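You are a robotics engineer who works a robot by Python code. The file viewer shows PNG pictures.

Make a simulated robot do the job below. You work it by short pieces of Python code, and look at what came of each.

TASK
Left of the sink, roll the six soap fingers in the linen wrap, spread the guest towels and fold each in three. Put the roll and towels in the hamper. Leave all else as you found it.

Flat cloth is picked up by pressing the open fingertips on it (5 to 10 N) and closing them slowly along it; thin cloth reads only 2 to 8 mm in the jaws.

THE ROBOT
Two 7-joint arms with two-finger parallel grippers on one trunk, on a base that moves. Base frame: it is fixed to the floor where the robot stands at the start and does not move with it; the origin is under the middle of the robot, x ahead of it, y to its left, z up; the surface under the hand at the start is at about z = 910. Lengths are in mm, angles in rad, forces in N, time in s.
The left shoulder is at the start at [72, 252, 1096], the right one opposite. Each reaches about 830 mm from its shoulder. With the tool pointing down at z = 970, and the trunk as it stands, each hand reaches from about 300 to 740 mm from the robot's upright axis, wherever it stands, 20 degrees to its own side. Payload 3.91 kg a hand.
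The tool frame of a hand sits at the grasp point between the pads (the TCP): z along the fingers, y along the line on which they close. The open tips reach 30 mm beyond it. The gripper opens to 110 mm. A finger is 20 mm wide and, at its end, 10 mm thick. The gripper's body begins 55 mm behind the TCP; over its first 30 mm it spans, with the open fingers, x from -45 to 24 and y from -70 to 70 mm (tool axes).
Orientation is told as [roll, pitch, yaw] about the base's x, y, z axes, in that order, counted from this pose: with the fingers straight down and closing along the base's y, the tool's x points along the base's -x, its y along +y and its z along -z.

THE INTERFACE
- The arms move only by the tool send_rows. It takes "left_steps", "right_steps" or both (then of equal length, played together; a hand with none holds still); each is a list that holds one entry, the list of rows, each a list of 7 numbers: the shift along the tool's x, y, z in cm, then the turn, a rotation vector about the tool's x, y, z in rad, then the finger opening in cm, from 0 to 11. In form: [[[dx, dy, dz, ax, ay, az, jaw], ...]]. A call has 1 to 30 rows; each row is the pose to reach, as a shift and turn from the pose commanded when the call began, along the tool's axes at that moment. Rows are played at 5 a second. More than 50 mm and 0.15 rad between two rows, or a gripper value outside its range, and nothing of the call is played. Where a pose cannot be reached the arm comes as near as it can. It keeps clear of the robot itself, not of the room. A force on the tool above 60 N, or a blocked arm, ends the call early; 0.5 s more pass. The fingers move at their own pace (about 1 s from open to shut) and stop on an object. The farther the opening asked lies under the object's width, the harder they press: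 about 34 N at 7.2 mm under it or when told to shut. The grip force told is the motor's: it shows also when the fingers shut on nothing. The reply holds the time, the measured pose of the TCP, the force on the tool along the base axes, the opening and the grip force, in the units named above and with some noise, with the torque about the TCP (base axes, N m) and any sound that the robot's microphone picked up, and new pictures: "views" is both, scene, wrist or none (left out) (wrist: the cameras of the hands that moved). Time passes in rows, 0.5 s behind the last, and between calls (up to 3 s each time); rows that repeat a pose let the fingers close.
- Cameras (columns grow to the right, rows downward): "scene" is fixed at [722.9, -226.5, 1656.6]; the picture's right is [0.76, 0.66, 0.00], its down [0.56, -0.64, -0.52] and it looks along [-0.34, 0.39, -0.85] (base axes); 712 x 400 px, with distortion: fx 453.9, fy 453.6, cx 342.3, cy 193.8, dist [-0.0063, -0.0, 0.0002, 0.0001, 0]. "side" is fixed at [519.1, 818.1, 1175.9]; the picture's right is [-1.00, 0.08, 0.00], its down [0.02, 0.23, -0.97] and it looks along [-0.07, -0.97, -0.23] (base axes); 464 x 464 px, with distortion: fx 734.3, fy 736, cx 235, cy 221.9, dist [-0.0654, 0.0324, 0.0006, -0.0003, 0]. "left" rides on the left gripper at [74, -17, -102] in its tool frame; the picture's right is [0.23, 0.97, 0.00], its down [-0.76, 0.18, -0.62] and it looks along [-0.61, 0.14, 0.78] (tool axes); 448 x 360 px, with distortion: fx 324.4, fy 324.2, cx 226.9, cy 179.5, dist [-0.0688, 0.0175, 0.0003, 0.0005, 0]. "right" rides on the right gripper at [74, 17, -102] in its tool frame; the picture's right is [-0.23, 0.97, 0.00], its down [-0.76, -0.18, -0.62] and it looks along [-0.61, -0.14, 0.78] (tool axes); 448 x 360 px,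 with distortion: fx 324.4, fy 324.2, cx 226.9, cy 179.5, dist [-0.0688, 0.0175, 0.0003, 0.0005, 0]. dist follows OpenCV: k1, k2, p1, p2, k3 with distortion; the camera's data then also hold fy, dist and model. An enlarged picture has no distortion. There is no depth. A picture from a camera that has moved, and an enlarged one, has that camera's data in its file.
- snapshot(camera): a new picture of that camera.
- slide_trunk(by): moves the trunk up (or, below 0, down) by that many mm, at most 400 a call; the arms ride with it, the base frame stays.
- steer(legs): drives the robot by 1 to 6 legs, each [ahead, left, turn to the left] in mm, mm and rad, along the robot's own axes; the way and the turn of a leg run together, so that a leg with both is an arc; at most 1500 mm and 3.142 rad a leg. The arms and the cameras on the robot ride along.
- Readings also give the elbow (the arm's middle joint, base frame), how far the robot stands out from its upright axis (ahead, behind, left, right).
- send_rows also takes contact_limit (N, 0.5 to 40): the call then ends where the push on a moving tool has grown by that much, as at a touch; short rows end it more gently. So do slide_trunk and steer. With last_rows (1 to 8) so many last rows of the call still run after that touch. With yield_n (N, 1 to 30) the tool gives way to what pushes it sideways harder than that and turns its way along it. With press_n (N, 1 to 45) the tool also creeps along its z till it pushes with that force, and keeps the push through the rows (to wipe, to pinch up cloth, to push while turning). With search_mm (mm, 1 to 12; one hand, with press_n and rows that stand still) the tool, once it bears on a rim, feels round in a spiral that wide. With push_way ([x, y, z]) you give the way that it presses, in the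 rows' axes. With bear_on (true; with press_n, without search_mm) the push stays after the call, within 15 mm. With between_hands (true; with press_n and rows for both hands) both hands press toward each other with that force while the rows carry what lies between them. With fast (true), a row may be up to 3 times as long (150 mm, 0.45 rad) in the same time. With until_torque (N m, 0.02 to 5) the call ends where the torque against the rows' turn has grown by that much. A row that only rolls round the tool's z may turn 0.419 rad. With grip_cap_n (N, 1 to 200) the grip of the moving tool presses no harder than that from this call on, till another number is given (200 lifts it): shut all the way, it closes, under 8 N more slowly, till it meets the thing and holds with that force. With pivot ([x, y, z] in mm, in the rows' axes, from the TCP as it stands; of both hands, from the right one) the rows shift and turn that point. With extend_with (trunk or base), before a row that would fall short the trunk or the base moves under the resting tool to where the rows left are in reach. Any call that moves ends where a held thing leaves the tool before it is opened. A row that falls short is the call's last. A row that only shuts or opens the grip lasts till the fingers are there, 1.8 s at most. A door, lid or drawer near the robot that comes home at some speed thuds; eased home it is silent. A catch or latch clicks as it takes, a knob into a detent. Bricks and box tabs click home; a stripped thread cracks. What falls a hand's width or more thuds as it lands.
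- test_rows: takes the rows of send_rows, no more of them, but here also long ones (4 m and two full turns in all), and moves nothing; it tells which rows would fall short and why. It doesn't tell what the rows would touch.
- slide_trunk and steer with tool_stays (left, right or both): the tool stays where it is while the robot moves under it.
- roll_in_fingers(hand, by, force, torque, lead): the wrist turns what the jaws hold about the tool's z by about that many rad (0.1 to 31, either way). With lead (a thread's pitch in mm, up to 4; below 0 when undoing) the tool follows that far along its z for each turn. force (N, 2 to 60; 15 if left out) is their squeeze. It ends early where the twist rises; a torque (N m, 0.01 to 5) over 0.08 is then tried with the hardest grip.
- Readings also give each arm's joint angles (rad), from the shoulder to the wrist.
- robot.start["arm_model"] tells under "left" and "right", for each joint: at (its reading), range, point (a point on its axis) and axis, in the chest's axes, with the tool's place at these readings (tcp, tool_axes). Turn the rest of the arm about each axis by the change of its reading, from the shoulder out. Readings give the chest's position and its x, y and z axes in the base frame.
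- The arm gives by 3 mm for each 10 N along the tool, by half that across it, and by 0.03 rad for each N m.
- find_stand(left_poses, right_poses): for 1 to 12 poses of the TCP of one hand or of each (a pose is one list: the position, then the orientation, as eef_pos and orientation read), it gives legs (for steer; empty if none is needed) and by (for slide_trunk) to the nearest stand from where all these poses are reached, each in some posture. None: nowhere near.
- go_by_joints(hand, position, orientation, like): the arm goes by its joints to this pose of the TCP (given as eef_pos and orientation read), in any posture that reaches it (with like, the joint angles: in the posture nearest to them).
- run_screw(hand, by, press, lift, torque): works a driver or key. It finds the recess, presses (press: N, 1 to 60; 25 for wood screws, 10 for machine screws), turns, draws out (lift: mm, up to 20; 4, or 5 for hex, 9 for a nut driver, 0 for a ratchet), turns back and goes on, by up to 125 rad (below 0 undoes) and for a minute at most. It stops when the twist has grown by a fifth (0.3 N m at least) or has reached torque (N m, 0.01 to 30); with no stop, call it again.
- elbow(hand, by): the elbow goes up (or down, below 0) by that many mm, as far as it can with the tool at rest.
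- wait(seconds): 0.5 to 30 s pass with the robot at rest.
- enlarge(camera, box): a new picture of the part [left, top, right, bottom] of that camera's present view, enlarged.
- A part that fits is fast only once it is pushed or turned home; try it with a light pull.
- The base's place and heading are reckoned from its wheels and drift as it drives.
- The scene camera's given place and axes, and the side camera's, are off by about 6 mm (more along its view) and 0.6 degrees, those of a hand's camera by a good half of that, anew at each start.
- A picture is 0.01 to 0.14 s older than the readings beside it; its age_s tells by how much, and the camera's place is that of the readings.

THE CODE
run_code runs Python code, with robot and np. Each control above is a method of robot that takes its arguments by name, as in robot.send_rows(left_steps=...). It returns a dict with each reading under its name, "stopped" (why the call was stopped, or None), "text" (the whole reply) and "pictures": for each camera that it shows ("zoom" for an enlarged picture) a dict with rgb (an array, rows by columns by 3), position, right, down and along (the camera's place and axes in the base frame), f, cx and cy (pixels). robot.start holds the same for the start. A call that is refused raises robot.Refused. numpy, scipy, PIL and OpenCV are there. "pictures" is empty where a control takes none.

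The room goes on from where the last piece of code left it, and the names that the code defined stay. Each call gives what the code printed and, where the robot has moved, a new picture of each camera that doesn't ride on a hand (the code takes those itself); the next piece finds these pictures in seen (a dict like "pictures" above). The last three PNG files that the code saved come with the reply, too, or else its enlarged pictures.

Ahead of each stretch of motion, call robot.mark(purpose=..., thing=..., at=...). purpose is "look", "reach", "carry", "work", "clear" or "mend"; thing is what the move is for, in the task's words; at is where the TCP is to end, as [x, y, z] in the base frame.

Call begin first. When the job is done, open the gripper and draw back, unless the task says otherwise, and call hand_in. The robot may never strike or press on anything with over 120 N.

Request:
begin()

```text
The code runs in /workdir/runs/start0.
time: 0.0
left_eef_pos: [362.3, 239.6, 1155.1]
left_orientation: [0.0, 0.005, 0.004]
left_force: [0.0, 0.0, 0.0]
left_torque: [0.0, 0.0, 0.0]
left_width: 110.0
left_grip_force: 0.0
left_joint angles: [0.117, 2.29, 1.007, 2.051, 2.363, -1.625, 1.005]
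left_elbow: [180.9, 486.0, 1308.1]
right_eef_pos: [427.1, -78.6, 1067.8]
right_orientation: [0.007, -0.005, -0.005]
right_force: [0.0, 0.0, 0.0]
right_torque: [0.0, 0.0, 0.0]
right_width: 110.0
right_grip_force: 0.1
right_joint angles: [2.466, 0.475, -1.503, 1.881, -1.185, 1.682, -1.696]
right_elbow: [359.0, -378.0, 1210.1]
trunk travel left (down, up): [-360.0, 154.0]
robot x, y, heading: [-0.1, -2.8, 0.002]
stands out: [470.0, 300.0, 560.0, 440.0]
chest position: [54.3, -0.1, 1105.9]
chest axes: [[0.8655, 0.0, -0.5009], [0.0, 1.0, 0.0], [0.5009, 0.0, 0.8655]]
at 0 s; pictures: scene, side
```

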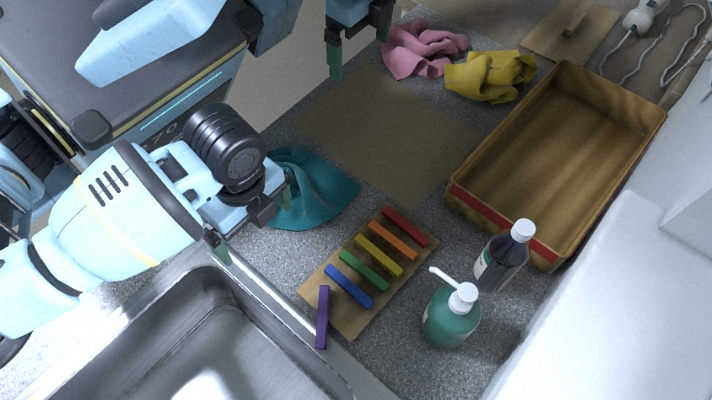

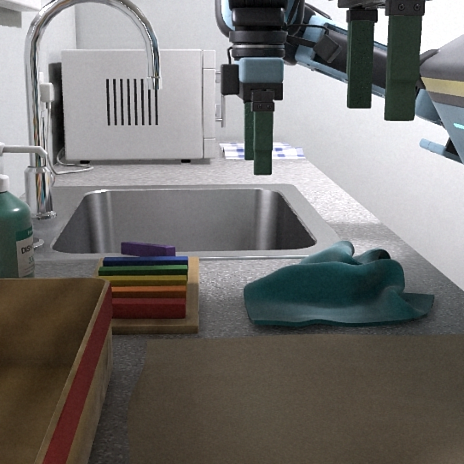

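```python
from PIL import Image
import cv2, os, json
print(robot.start.keys())
for k,v in robot.start.items():
    if k not in('pictures','text'): print(k, v)
for c,p in robot.start['pictures'].items():
    print(c,{k:(v if k!='rgb' else v.shape) for k,v in p.items()})
L=robot.snapshot(camera='left'); R=robot.snapshot(camera='right')
print(L['text'])
def sv(p,n,s=2):
    im=Image.fromarray(p['rgb']); im=im.resize((im.width*s,im.height*s),Image.LANCZOS); im.save(n)
sv(robot.start['pictures']['scene'],'scene0.png')
sv(L['pictures']['left'],'l0.png'); sv(R['pictures']['right'],'r0.png')
print({k:(v if k!='rgb' else v.shape) for k,v in L['pictures']['left'].items()})
```

```text
dict_keys(['stopped', 'text', 'time', 'left_eef_pos', 'left_orientation', 'left_force', 'left_torque', 'left_width', 'left_grip_force', 'left_joint angles', 'left_elbow', 'right_eef_pos', 'right_orientation', 'right_force', 'right_torque', 'right_width', 'right_grip_force', 'right_joint angles', 'right_elbow', 'trunk travel left (down, up)', 'robot x, y, heading', 'stands out', 'chest position', 'chest axes', 'pictures', 'arm_model'])
stopped None
time 0.0
left_eef_pos [362.3, 239.6, 1155.1]
left_orientation [0.0, 0.005, 0.004]
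left_force [0.0, 0.0, 0.0]
left_torque [0.0, 0.0, 0.0]
left_width 110.0
left_grip_force 0.0
left_joint angles [0.117, 2.29, 1.007, 2.051, 2.363, -1.625, 1.005]
left_elbow [180.9, 486.0, 1308.1]
right_eef_pos [427.1, -78.6, 1067.8]
right_orientation [0.007, -0.005, -0.005]
right_force [0.0, 0.0, 0.0]
right_torque [0.0, 0.0, 0.0]
right_width 110.0
right_grip_force 0.1
right_joint angles [2.466, 0.475, -1.503, 1.881, -1.185, 1.682, -1.696]
right_elbow [359.0, -378.0, 1210.1]
trunk travel left (down, up) [-360.0, 154.0]
robot x, y, heading [-0.1, -2.8, 0.002]
stands out [470.0, 300.0, 560.0, 440.0]
chest position [54.3, -0.1, 1105.9]
chest axes [[0.8655, 0.0, -0.5009], [0.0, 1.0, 0.0], [0.5009, 0.0, 0.8655]]
arm_model {'left': {'at': [0.11729, 2.2897, 1.0074, 2.05111, 2.363, -1.62525, 1.00618], 'range': [[-1.15192, 2.96706], [-0.40143, 2.56563], [-2.56563, 2.56563], [0.03491, 2.51327], [-2.86234, 2.86234], [-2.00713, 2.00713], [-3.00197, 3.00197]], 'point': [[20.0, 182.0, 0.0], [20.0, 252.0, 0.0], [12.3, 327.1, 65.3], [8.0, 485.7, 238.5], [55.6, 415.3, 296.3], [147.5, 239.5, 361.8], [174.8, 239.6, 314.1]], 'axis': [[0.0, -1.0, 0.0], [0.9931, 0.0, 0.117], [0.077, -0.7525, -0.654], [0.8866, 0.3517, -0.3003], [-0.44, 0.8415, -0.3135], [-0.7312, -0.5384, -0.4188], [-0.4966, -0.0008, 0.868]], 'slides': [False, False, False, False, False, False, False], 'tcp': [241.8, 239.7, 196.9], 'tool_axes': [[-0.868, -0.0039, -0.4966], [-0.0038, 1.0, -0.0012], [0.4966, 0.0008, -0.868]]}, 'right': {'at': [2.46632, 0.47473, -1.50325, 1.88112, -1.18578, 1.68197, -1.69576], 'range': [[-1.15192, 2.96706], [-0.40143, 2.56563], [-2.56563, 2.56563], [0.03491, 2.51327], [-2.86234, 2.86234], [-2.00713, 2.00713], [-3.00197, 3.00197]], 'point': [[20.0, -182.0, 0.0], [20.0, -252.0, 0.0], [75.5, -297.6, 69.3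], [212.0, -377.5, 243.0], [235.1, -285.6, 282.9], [245.9, -80.0, 317.8], [273.7, -79.6, 270.3]], 'axis': [[0.0, -1.0, 0.0], [0.7805, 0.0, -0.6251], [0.556, -0.4571, 0.6942], [-0.798, -0.06, 0.5996], [0.0516, 0.9846, 0.1671], [-0.8561, 0.1297, -0.5002], [0.5053, 0.0074, -0.8629]], 'slides': [False, False, False, False, False, False, False], 'tcp': [341.9, -78.6, 153.8], 'tool_axes': [[-0.863, 0.0051, -0.5053], [0.0007, 1.0, 0.009], [0.5053, 0.0074, -0.8629]]}}
scene {'position': array([ 722.9, -226.5, 1656.6]), 'right': array([0.7554, 0.6553, 0.    ]), 'down': array([ 0.5593, -0.6446, -0.5212]), 'along': array([-0.3416,  0.3937, -0.8534]), 'f': 453.9, 'cx': 342.3, 'cy': 193.8, 'fy': 453.6, 'dist': array([-0.0063, -0.    ,  0.0002,  0.0001,  0.    ]), 'model': 'radial', 'age_s': 0.037, 'rgb': (400, 712, 3)}
right {'position': array([ 352.5,  -61. , 1169.6]), 'right': array([0.2322, 0.9726, 0.0087]), 'down': array([ 0.7566, -0.1862,  0.6267]), 'along': array([ 0.6113, -0.139 , -0.7792]), 'f': 324.4, 'cx': 226.9, 'cy': 179.5, 'fy': 324.2, 'dist': array([-0.0688,  0.0175,  0.0003,  0.0005,  0.    ]), 'model': 'radial', 'age_s': 0.053, 'rgb': (360, 448, 3)}
left {'position': array([ 289.4,  222.6, 1256.6]), 'right': array([-0.2308,  0.9731,  0.0014]), 'down': array([0.7632, 0.18  , 0.6205]), 'along': array([ 0.6035,  0.1443, -0.7842]), 'f': 324.4, 'cx': 226.9, 'cy': 179.5, 'fy': 324.2, 'dist': array([-0.0688,  0.0175,  0.0003,  0.0005,  0.    ]), 'model': 'radial', 'age_s': 0.037, 'rgb': (360, 448, 3)}
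side {'position': array([ 519.1,  818.1, 1175.9]), 'right': array([-0.9971,  0.0755,  0.    ]), 'down': array([ 0.0173,  0.2278, -0.9736]), 'along': array([-0.0735, -0.9708, -0.2284]), 'f': 734.3, 'cx': 235.0, 'cy': 221.9, 'fy': 736.0, 'dist': array([-0.0654,  0.0324,  0.0006, -0.0003,  0.    ]), 'model': 'radial', 'age_s': 0.065, 'rgb': (464, 464, 3)}
taken
{'position': array([ 289.4,  222.6, 1256.6]), 'right': array([-0.2308,  0.9731,  0.0014]), 'down': array([0.7632, 0.18  , 0.6205]), 'along': array([ 0.6035,  0.1443, -0.7842]), 'f': 324.4, 'cx': 226.9, 'cy': 179.5, 'fy': 324.2, 'dist': array([-0.0688,  0.0175,  0.0003,  0.0005,  0.    ]), 'model': 'radial', 'age_s': 0.037, 'rgb': (360, 448, 3)}
at 0 s; pictures: scene0.png, l0.png, r0.png
```

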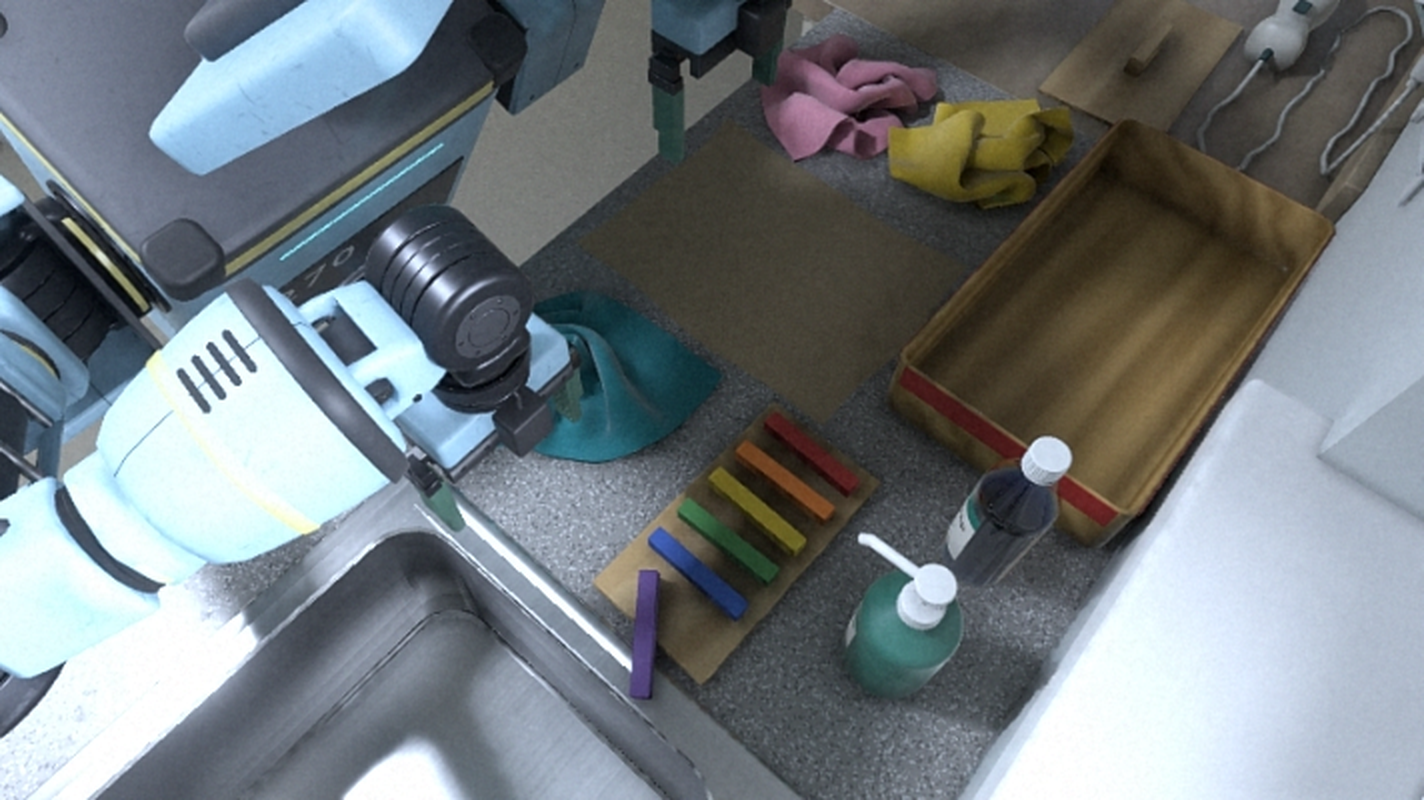

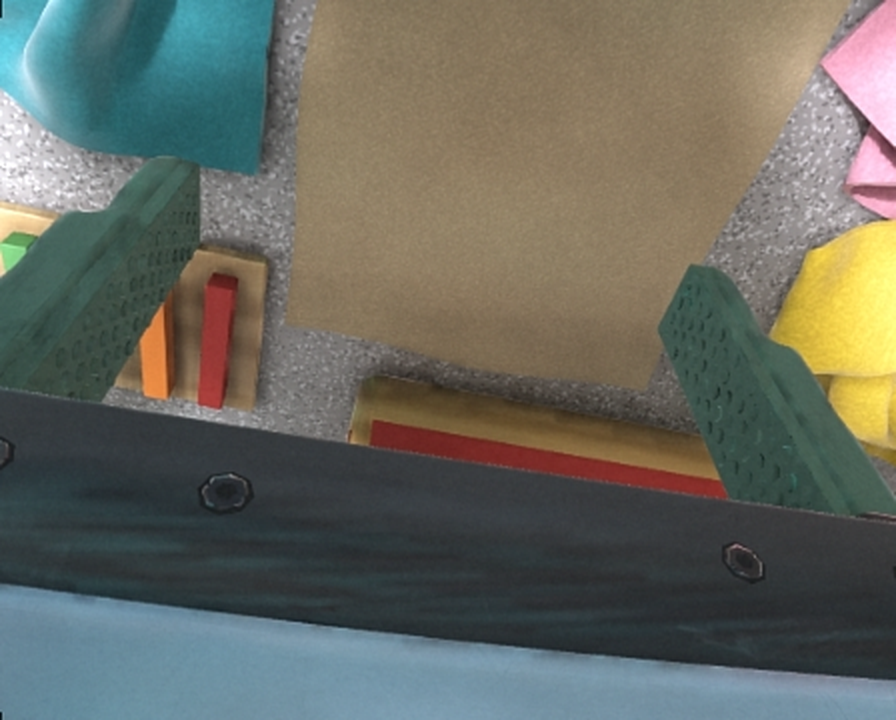

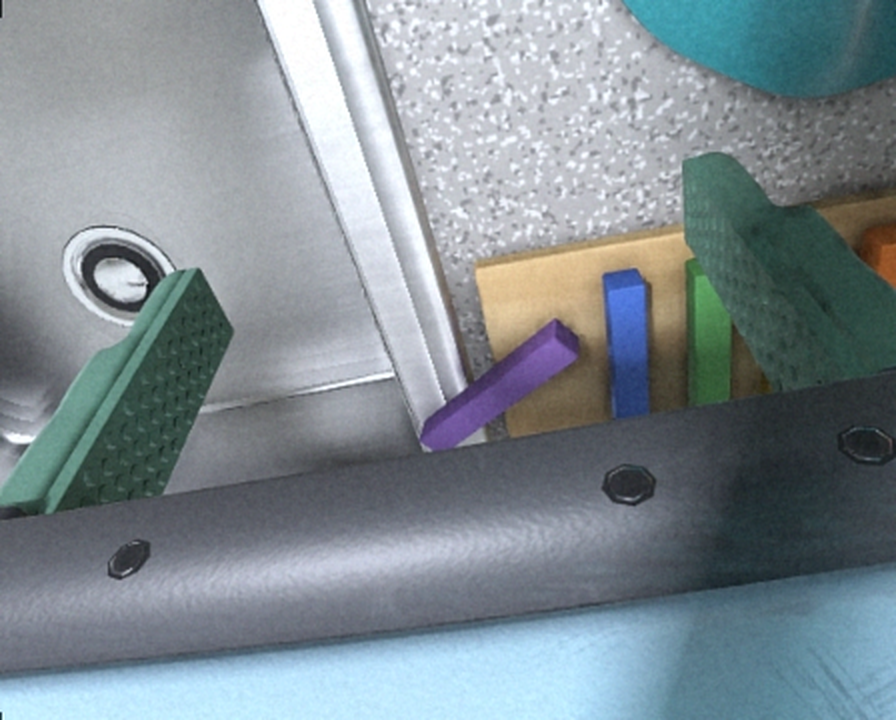

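```python
from PIL import ImageDraw
from scipy.spatial.transform import Rotation as Rot
def camK(p):
    K=np.array([[p['f'],0,p['cx']],[0,p.get('fy',p['f']),p['cy']],[0,0,1.]])
    d=np.array(p.get('dist',np.zeros(5)),float) if p.get('dist',None) is not None else np.zeros(5)
    Rm=np.array([p['right'],p['down'],p['along']],float)
    return K,d,Rm,np.array(p['position'],float)
def proj(p,P):
    K,d,Rm,c=camK(p); P=np.atleast_2d(np.array(P,float))
    Q=(P-c)@Rm.T
    x=Q[:,0]/Q[:,2]; y=Q[:,1]/Q[:,2]; r2=x*x+y*y
    k=1+d[0]*r2+d[1]*r2*r2+d[4]*r2**3
    xd=x*k+2*d[2]*x*y+d[3]*(r2+2*x*x); yd=y*k+d[2]*(r2+2*y*y)+2*d[3]*x*y
    uv=np.stack([K[0,0]*xd+K[0,2],K[1,1]*yd+K[1,2]],1)
    uv[(Q[:,2]<=0)|(r2>2.0)]=-1e4
    return uv
def ray(p,uv):
    K,d,Rm,c=camK(p)
    n=cv2.undistortPoints(np.array(uv,float).reshape(-1,1,2),K,d).reshape(-1,2)
    D=np.c_[n,np.ones(len(n))]@Rm
    return c,D/np.linalg.norm(D,axis=1,keepdims=True)
def onz(p,uv,z=910.):
    c,D=ray(p,uv); t=(z-c[2])/D[:,2]
    return c+D*t[:,None]
def tri(obs):
    A=np.zeros((3,3)); b=np.zeros(3); rs=[]
    for p,uv in obs:
        c,D=ray(p,[uv]); D=D[0]; M=np.eye(3)-np.outer(D,D); A+=M; b+=M@c; rs.append((c,M))
    X=np.linalg.solve(A,b)
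    return X,[float(np.linalg.norm(M@(X-c))) for c,M in rs]
def ortho(p,xr=(250,900),yr=(-200,650),z=910.,s=1.5,grid=50,name=None,gain=1.0):
    # picture: up = +x, left = +y
    W=int((yr[1]-yr[0])*s); H=int((xr[1]-xr[0])*s)
    u,v=np.meshgrid(np.arange(W),np.arange(H))
    X=xr[1]-v/s; Y=yr[1]-u/s
    uv=proj(p,np.stack([X.ravel(),Y.ravel(),np.full(X.size,z)],1)).astype(np.float32)
    im=cv2.remap(p['rgb'],uv[:,0].reshape(H,W),uv[:,1].reshape(H,W),cv2.INTER_CUBIC)
    im=np.clip(im.astype(float)*gain,0,255).astype(np.uint8)
    im=Image.fromarray(im); dr=ImageDraw.Draw(im,'RGBA')
    if grid:
        for x in range(int(np.ceil(xr[0]/grid))*grid,int(xr[1])+1,grid):
            vv=(xr[1]-x)*s; dr.line([(0,vv),(W,vv)],fill=(255,255,255,70)); dr.text((2,vv),str(x),fill=(255,255,0,255))
        for y in range(int(np.ceil(yr[0]/grid))*grid,int(yr[1])+1,grid):
            uu=(yr[1]-y)*s; dr.line([(uu,0),(uu,H)],fill=(255,255,255,70)); dr.text((uu+2,2),str(y),fill=(255,255,0,255))
    if name: im.save(name)
    return im
S0=robot.start['pictures']
ortho(S0['scene'],xr=(200,900),yr=(-250,750),s=1.4,name='o0.png',gain=1.2)
z=robot.enlarge(camera='scene',box=[370,0,550,120]); Z1=z['pictures']['zoom']; print(Z1['rgb'].shape,{k:v for k,v in Z1.items() if k!='rgb'})
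sv(Z1,'z1.png',1)
z=robot.enlarge(camera='scene',box=[230,120,470,360]); Z2=z['pictures']['zoom']; sv(Z2,'z2.png',1)
```

```text
(398, 712, 3) {'position': array([ 722.9, -226.5, 1656.6]), 'right': array([0.7554, 0.6553, 0.    ]), 'down': array([ 0.5593, -0.6446, -0.5212]), 'along': array([-0.3416,  0.3937, -0.8534]), 'f': 1496.7, 'cx': -33.1, 'cy': 641.1, 'age_s': 0.037}
at 0 s; pictures: o0.png, z1.png, z2.png
```

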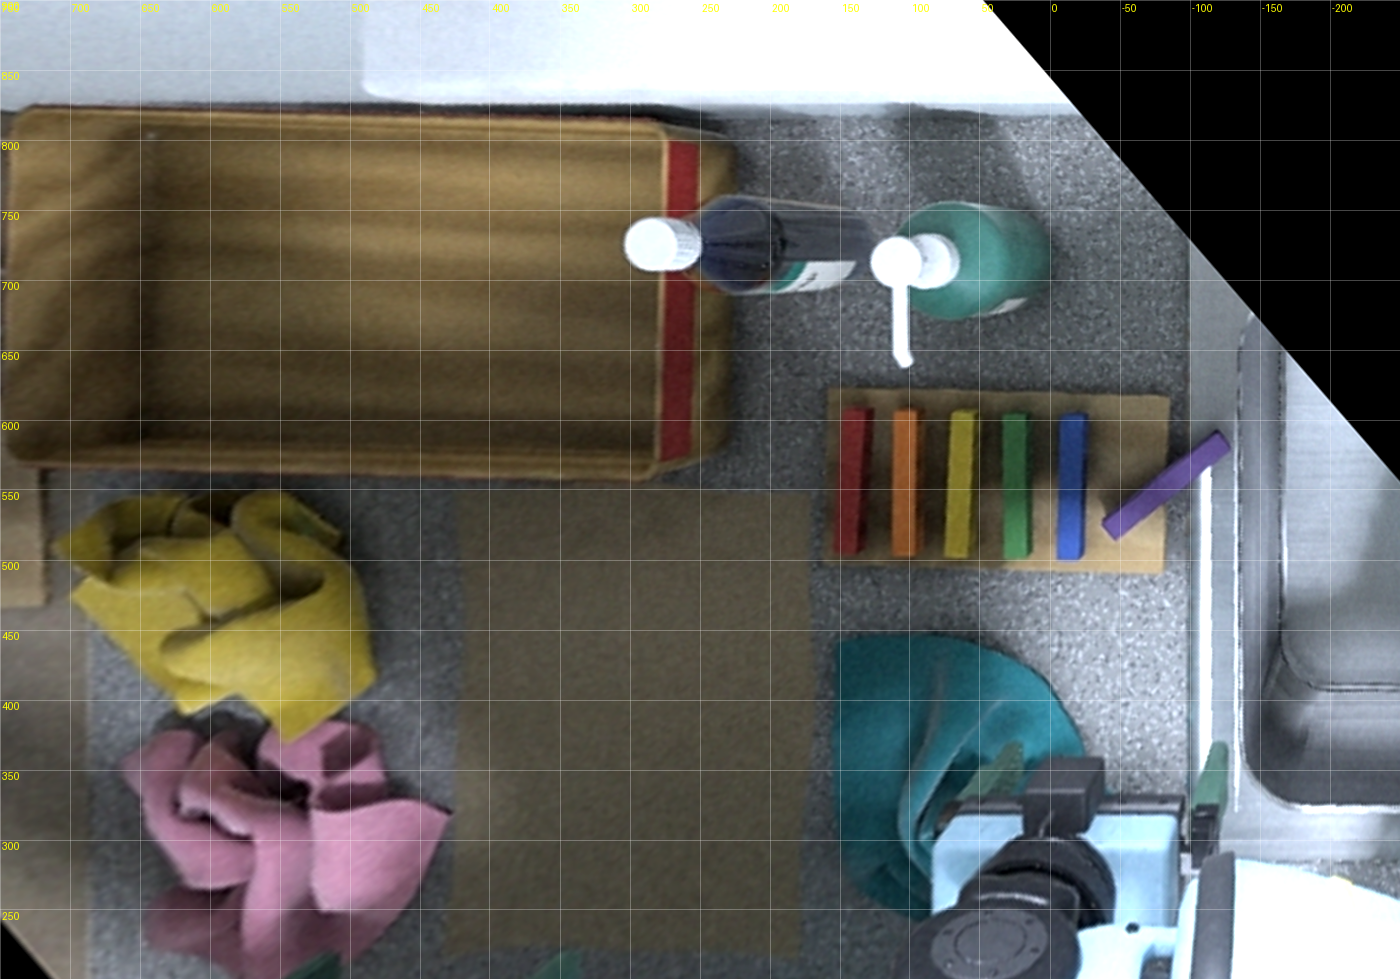

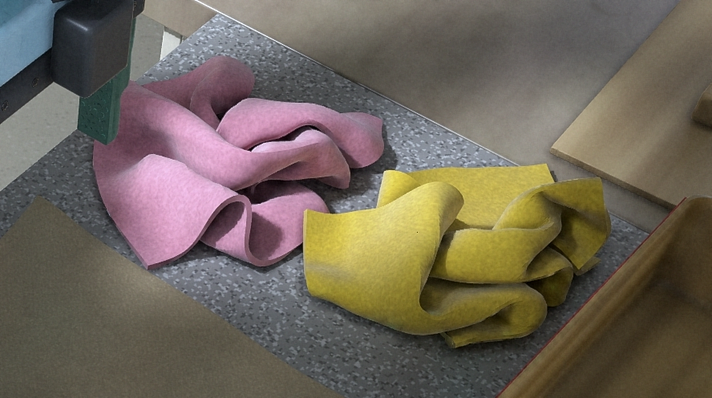

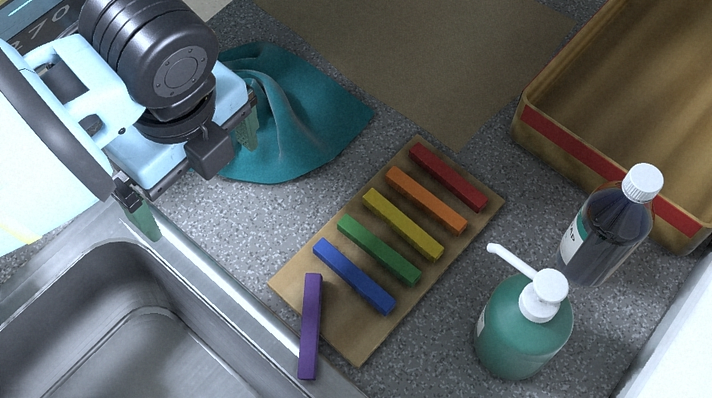

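```python
ortho(S0['scene'],xr=(100,950),yr=(-300,1200),s=1.0,name='o0.png',gain=1.2)
z=robot.enlarge(camera='scene',box=[480,0,712,130]); Z3=z['pictures']['zoom']; sv(Z3,'z1.png',2)
z=robot.enlarge(camera='side',box=[200,200,464,400]); Z4=z['pictures']['zoom']; sv(Z4,'z2.png',2)
```

```text
at 0 s; pictures: o0.png, z1.png, z2.png
```

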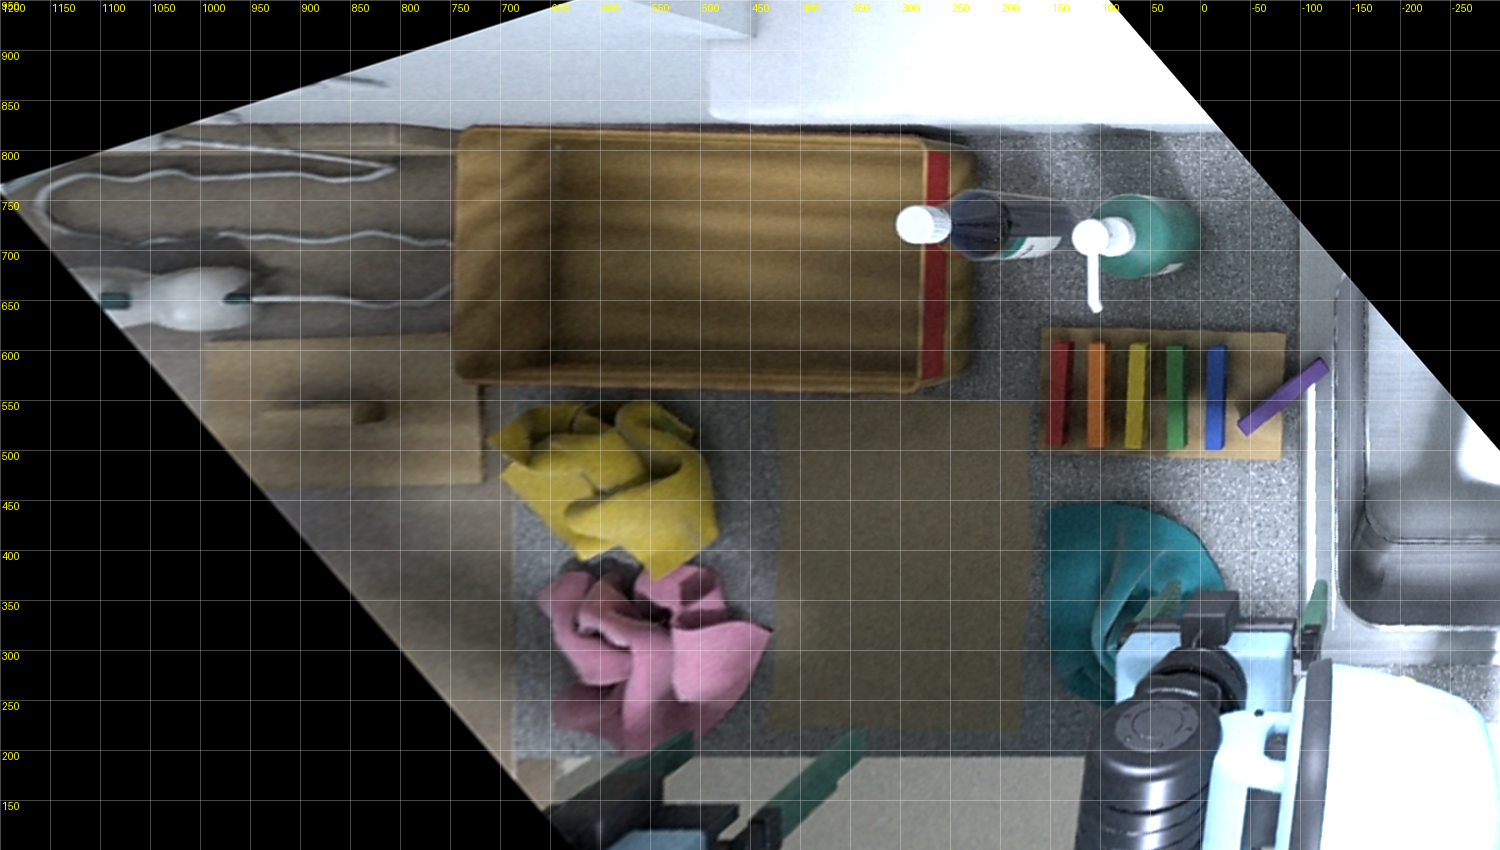

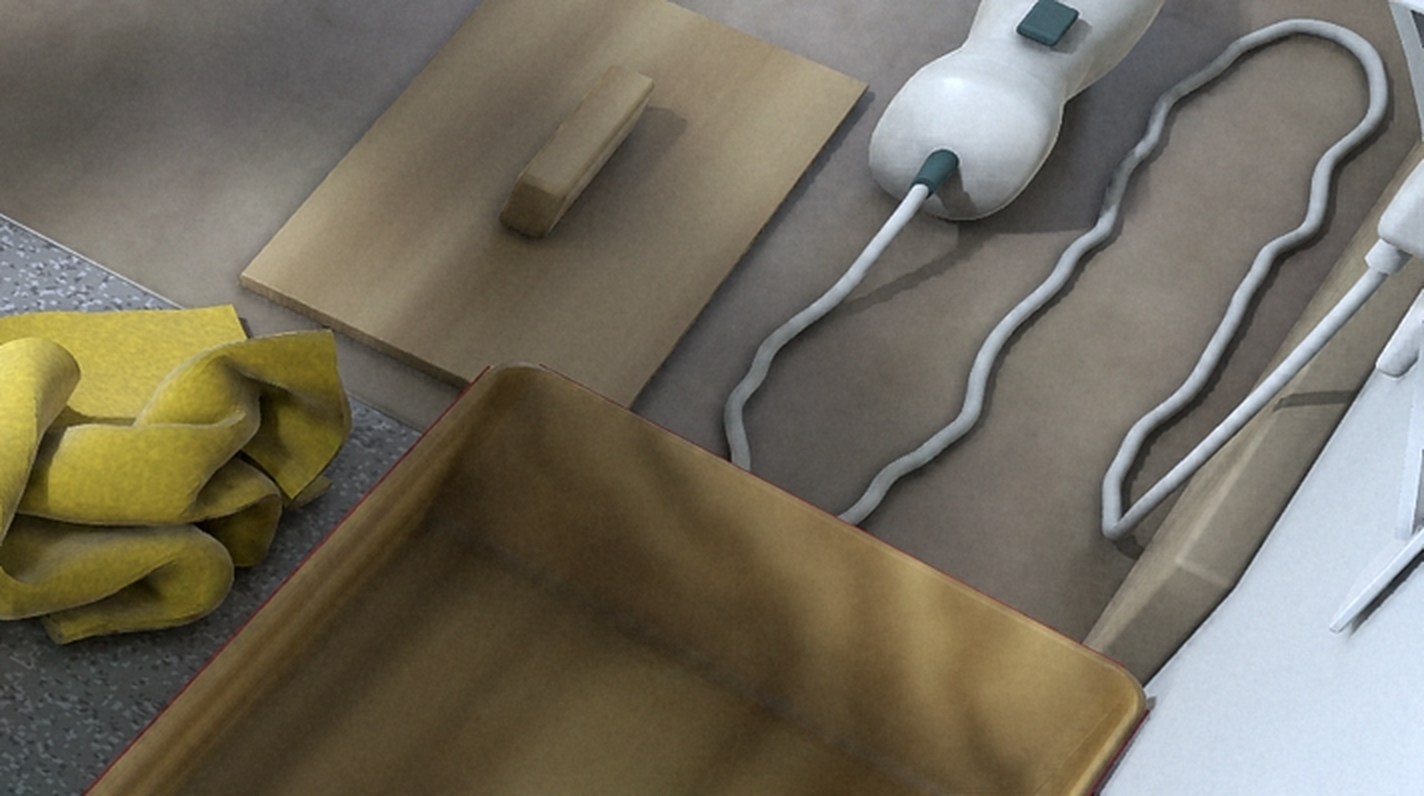

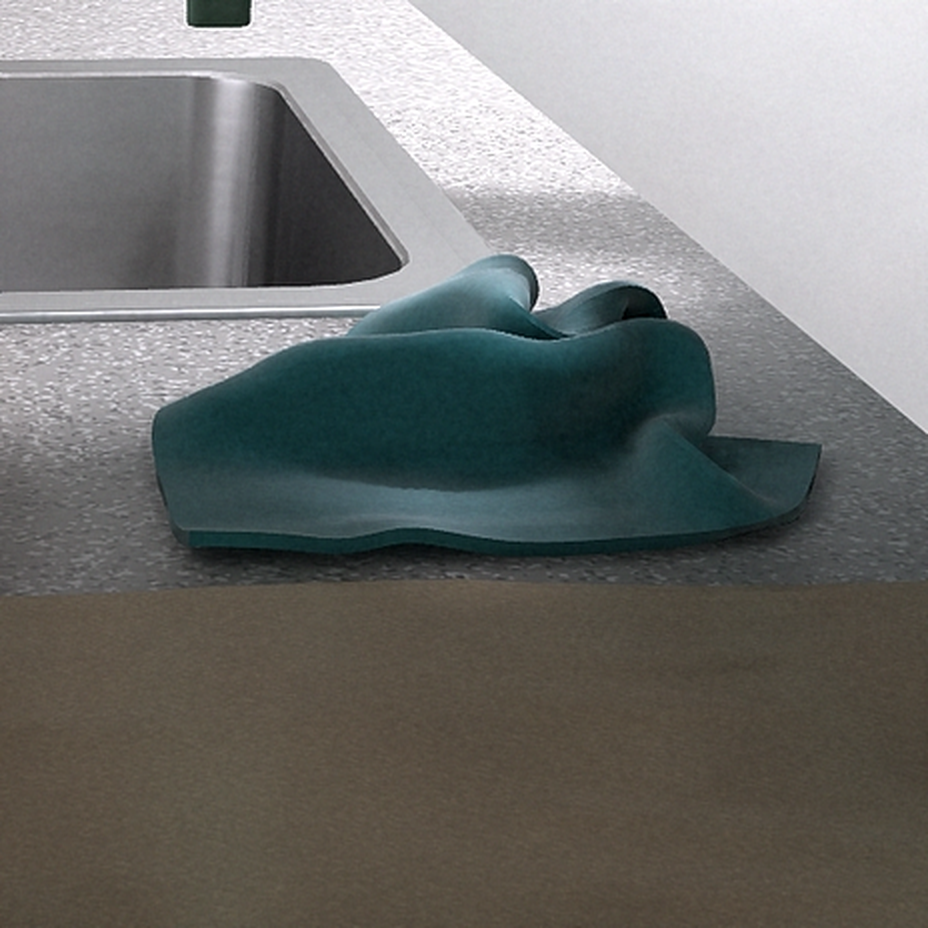

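```python
def zoom(cam,box,name=None,s=2,gain=1.0):
    p=robot.enlarge(camera=cam,box=[int(b) for b in box])['pictures']['zoom']
    if name:
        im=Image.fromarray(np.clip(p['rgb']*float(gain),0,255).astype(np.uint8)); im=im.resize((int(im.width*s),int(im.height*s)),Image.LANCZOS); im.save(name)
    return p
Za=zoom('scene',[285,190,455,355],'z1.png',2,1.2)
Zb=zoom('side',[85,225,215,345],'z2.png',2,1.4)
Zc=zoom('right',[200,90,448,240],'z3.png',3)
for p in (Za,Zb,Zc): print(p['rgb'].shape,p['f'],p['cx'],p['cy'])
```

```text
(398, 712, 3) 1092.4 289.2 9.0
(464, 464, 3) 2608.8 535.1 7.4
(358, 448, 3) 568.3 47.3 205.7
at 0 s; pictures: z1.png, z2.png, z3.png
```

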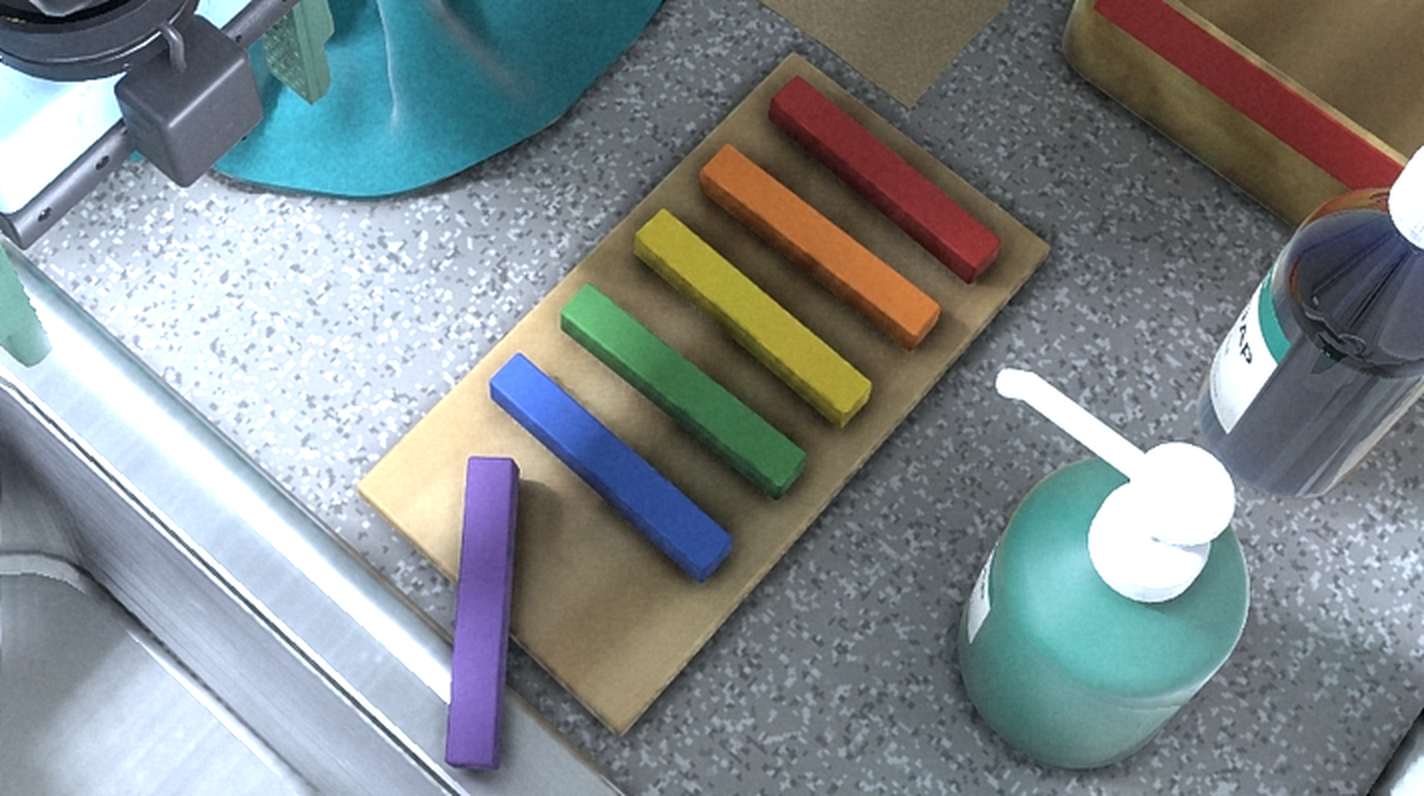

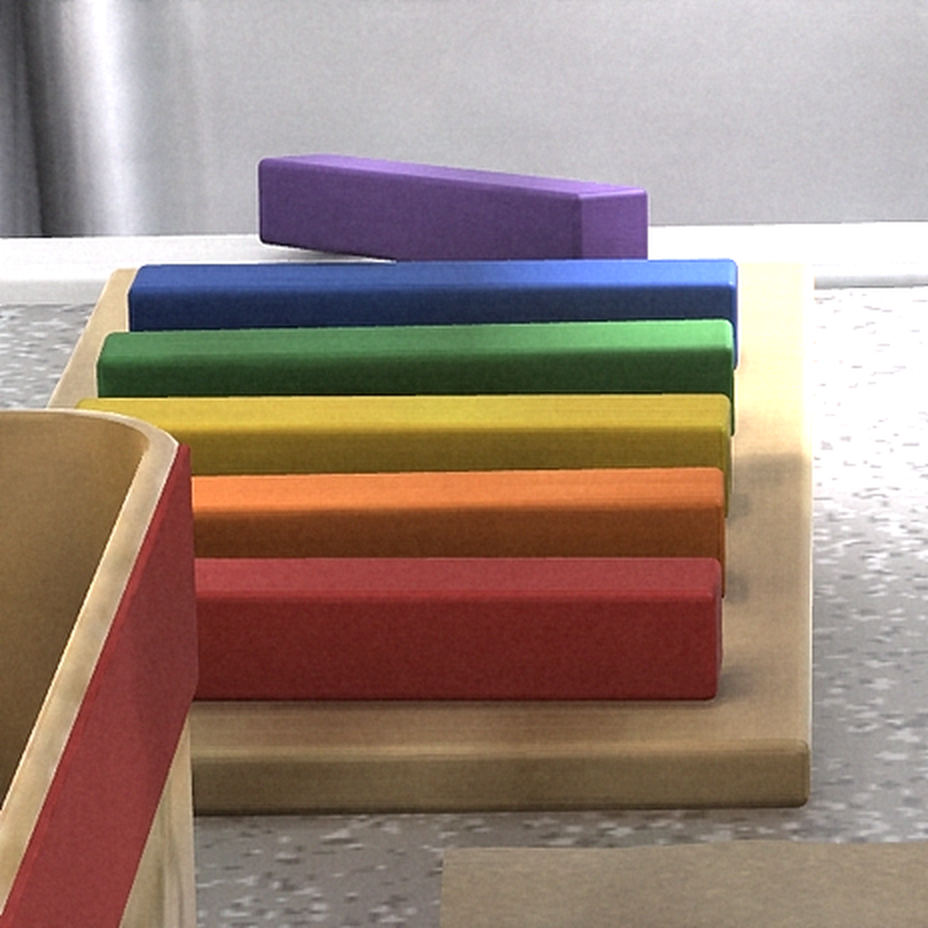

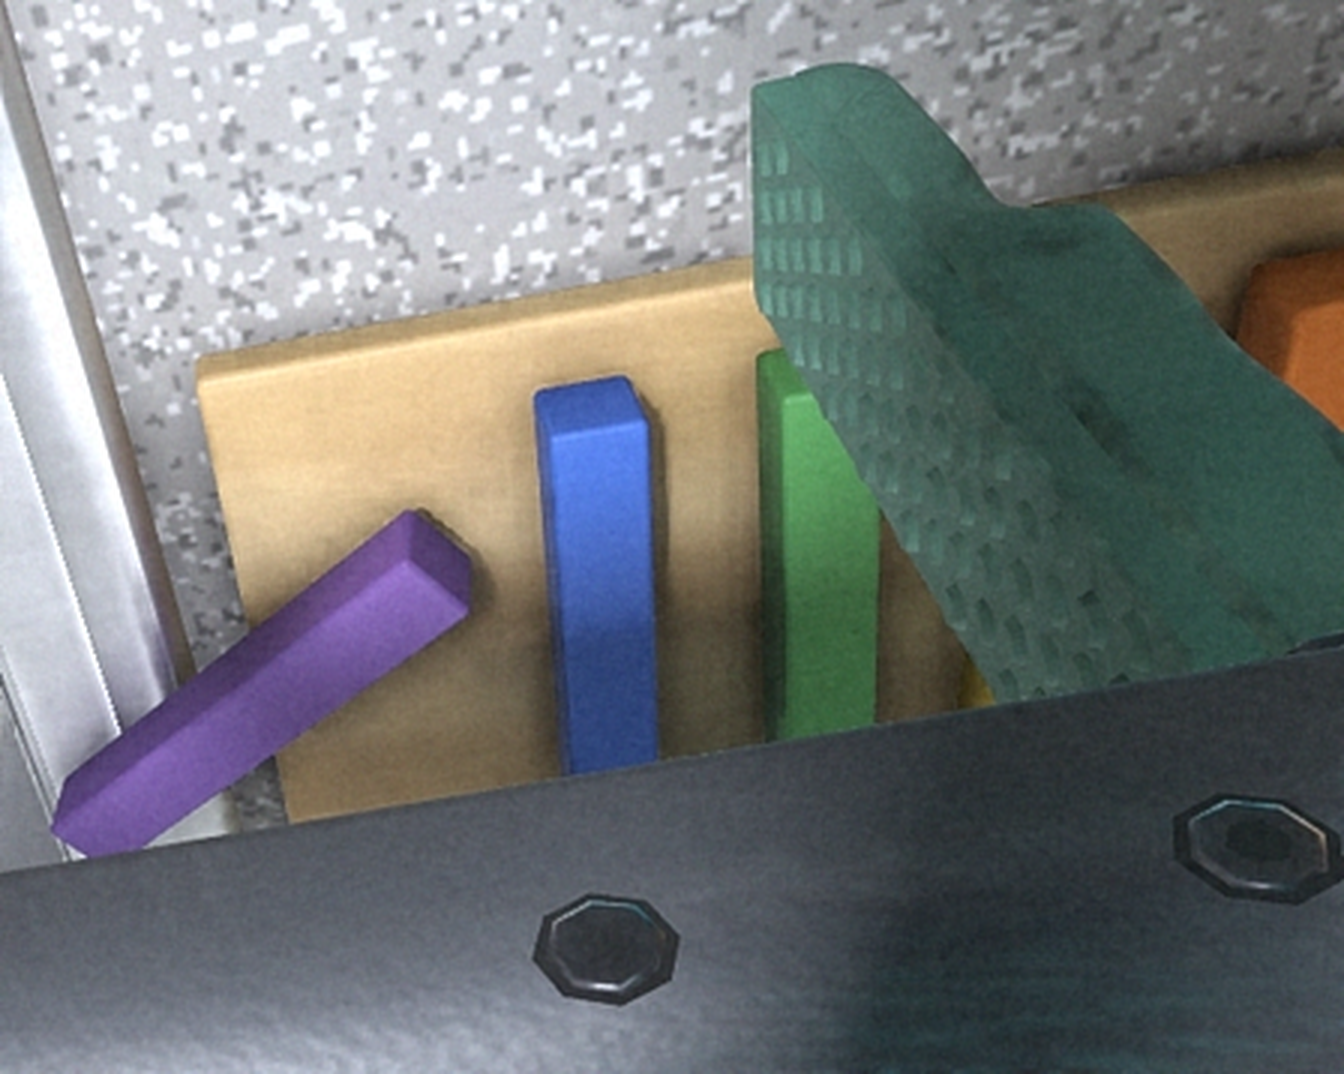

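```python
np.set_printoptions(precision=1,suppress=True,linewidth=160)
a=lambda u,v:(Za,((u+.5)/2-.5,(v+.5)/2-.5)); b=lambda u,v:(Zb,((u+.5)/2-.5,(v+.5)/2-.5)); c=lambda u,v:(Zc,((u+.5)/3-.5,(v+.5)/3-.5))
print('blue near top, -y corner',tri([a(490,378),b(738,262),c(552,435)]))
print('blue near top, +y corner',tri([a(521,352),b(731,281),c(648,420)]))
print('board near -y top',tri([a(358,486),b(812,262),c(198,385)]))
print('board near +y top',tri([a(795,53),b(810,742)]))
print('purple near top a',tri([a(469,457),b(648,190),c(410,558)]))
print('purple near top b',tri([a(514,457),b(582,195),c(470,608)]))
print('purple far top a',tri([a(446,763),b(325,155),c(53,830)]))
print('purple far top b',tri([a(495,766),b(260,160)]))
print('red near top -y',tri([a(770,100),b(720,558)]))
print('red near top +y',tri([a(798,75),b(716,592)]))
print('wrap corner',tri([a(910,107),b(443,849)]))
for zt in (932,):
    for n,pts in dict(red=[(770,100),(798,75),(1000,240),(973,267)],orange=[(700,168),(728,143),(941,307),(914,335)],yellow=[(635,234),(664,208),(872,384),(843,413)],green=[(561,309),(589,283),(806,454),(778,484)],blue=[(490,378),(521,352),(731,537),(701,568)],purple=[(469,457),(514,457),(495,766),(446,763)]).items():
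        P=onz(Za,[a(*q)[1] for q in pts],zt); d=(P[2]+P[3]-P[0]-P[1])/2
        print(n,P.mean(0),'len',np.linalg.norm(d).round(1),'w',np.linalg.norm(P[0]-P[1]).round(1),np.linalg.norm(P[2]-P[3]).round(1),'ang',np.degrees(np.arctan2(d[1],d[0])).round(1))
print(onz(Zc,[c(552,435)[1],c(648,420)[1],c(410,558)[1],c(470,608)[1],c(53,830)[1],c(783,403)[1]],932))
Zd=zoom('left',[70,90,200,220],'z1.png',3)
Ze=zoom('side',[0,250,232,464],'z2.png',2,1.4)
Zf=zoom('scene',[430,40,690,290],'z3.png',2,1.2)
```

```text
blue near top, -y corner (array([510.8, -28. , 937.5]), [2.6800789120805466, 2.1916754343841287, 2.791399695570166])
blue near top, +y corner (array([512.1, -13.4, 937.8]), [2.100411618423892, 1.6284429479280103, 2.0273155519999624])
board near -y top (array([497.6, -83.1, 921.5]), [2.053021272709941, 2.1140188684579506, 2.7596415667438112])
board near +y top (array([503.4, 156.4, 920.7]), [0.8373184638426004, 0.8373184638426351])
purple near top a (array([525.9, -54.6, 942.9]), [2.0667832031113234, 1.9616860873250561, 2.21519769385376])
purple near top b (array([537.4, -45.6, 944.7]), [1.8576837788579879, 1.925797378403056, 2.4617433974461553])
purple far top a (array([ 586.1, -132.4,  930.1]), [2.0191528815311353, 2.1823121160944203, 2.27949336453927])
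purple far top b (array([ 597.3, -122.2,  930. ]), [0.6664454059869174, 0.6664454059871118])
red near top -y (array([514.3, 125.7, 936.6]), [1.4366131857653828, 1.4366131857653572])
red near top +y (array([515.3, 141. , 936.9]), [1.0937600838092443, 1.0937600838092514])
wrap corner (array([551. , 170.7, 912.8]), [1.9344126236486, 1.9344126236485648])
red [561.5 132.6 932. ] len 99.0 w 15.7 15.4 ang -3.7
orange [560.4  94.6 932. ] len 100.0 w 15.1 15.1 ang -1.0
yellow [559.5  56.3 932. ] len 99.8 w 15.2 15.3 ang -2.9
green [558.2  18.3 932. ] len 99.2 w 14.3 14.8 ang 0.0
blue [557.  -19.8 932. ] len 99.1 w 14.6 15.0 ang -2.2
purple [558.7 -86.9 932. ] len 103.3 w 15.6 15.8 ang -51.6
[[ 517.3  -28.8  932. ]
 [ 518.1  -13.2  932. ]
 [ 537.   -55.1  932. ]
 [ 550.6  -46.2  932. ]
 [ 587.2 -133.3  932. ]
 [ 520.1    8.4  932. ]]
at 0 s; pictures: z1.png, z2.png, z3.png
```

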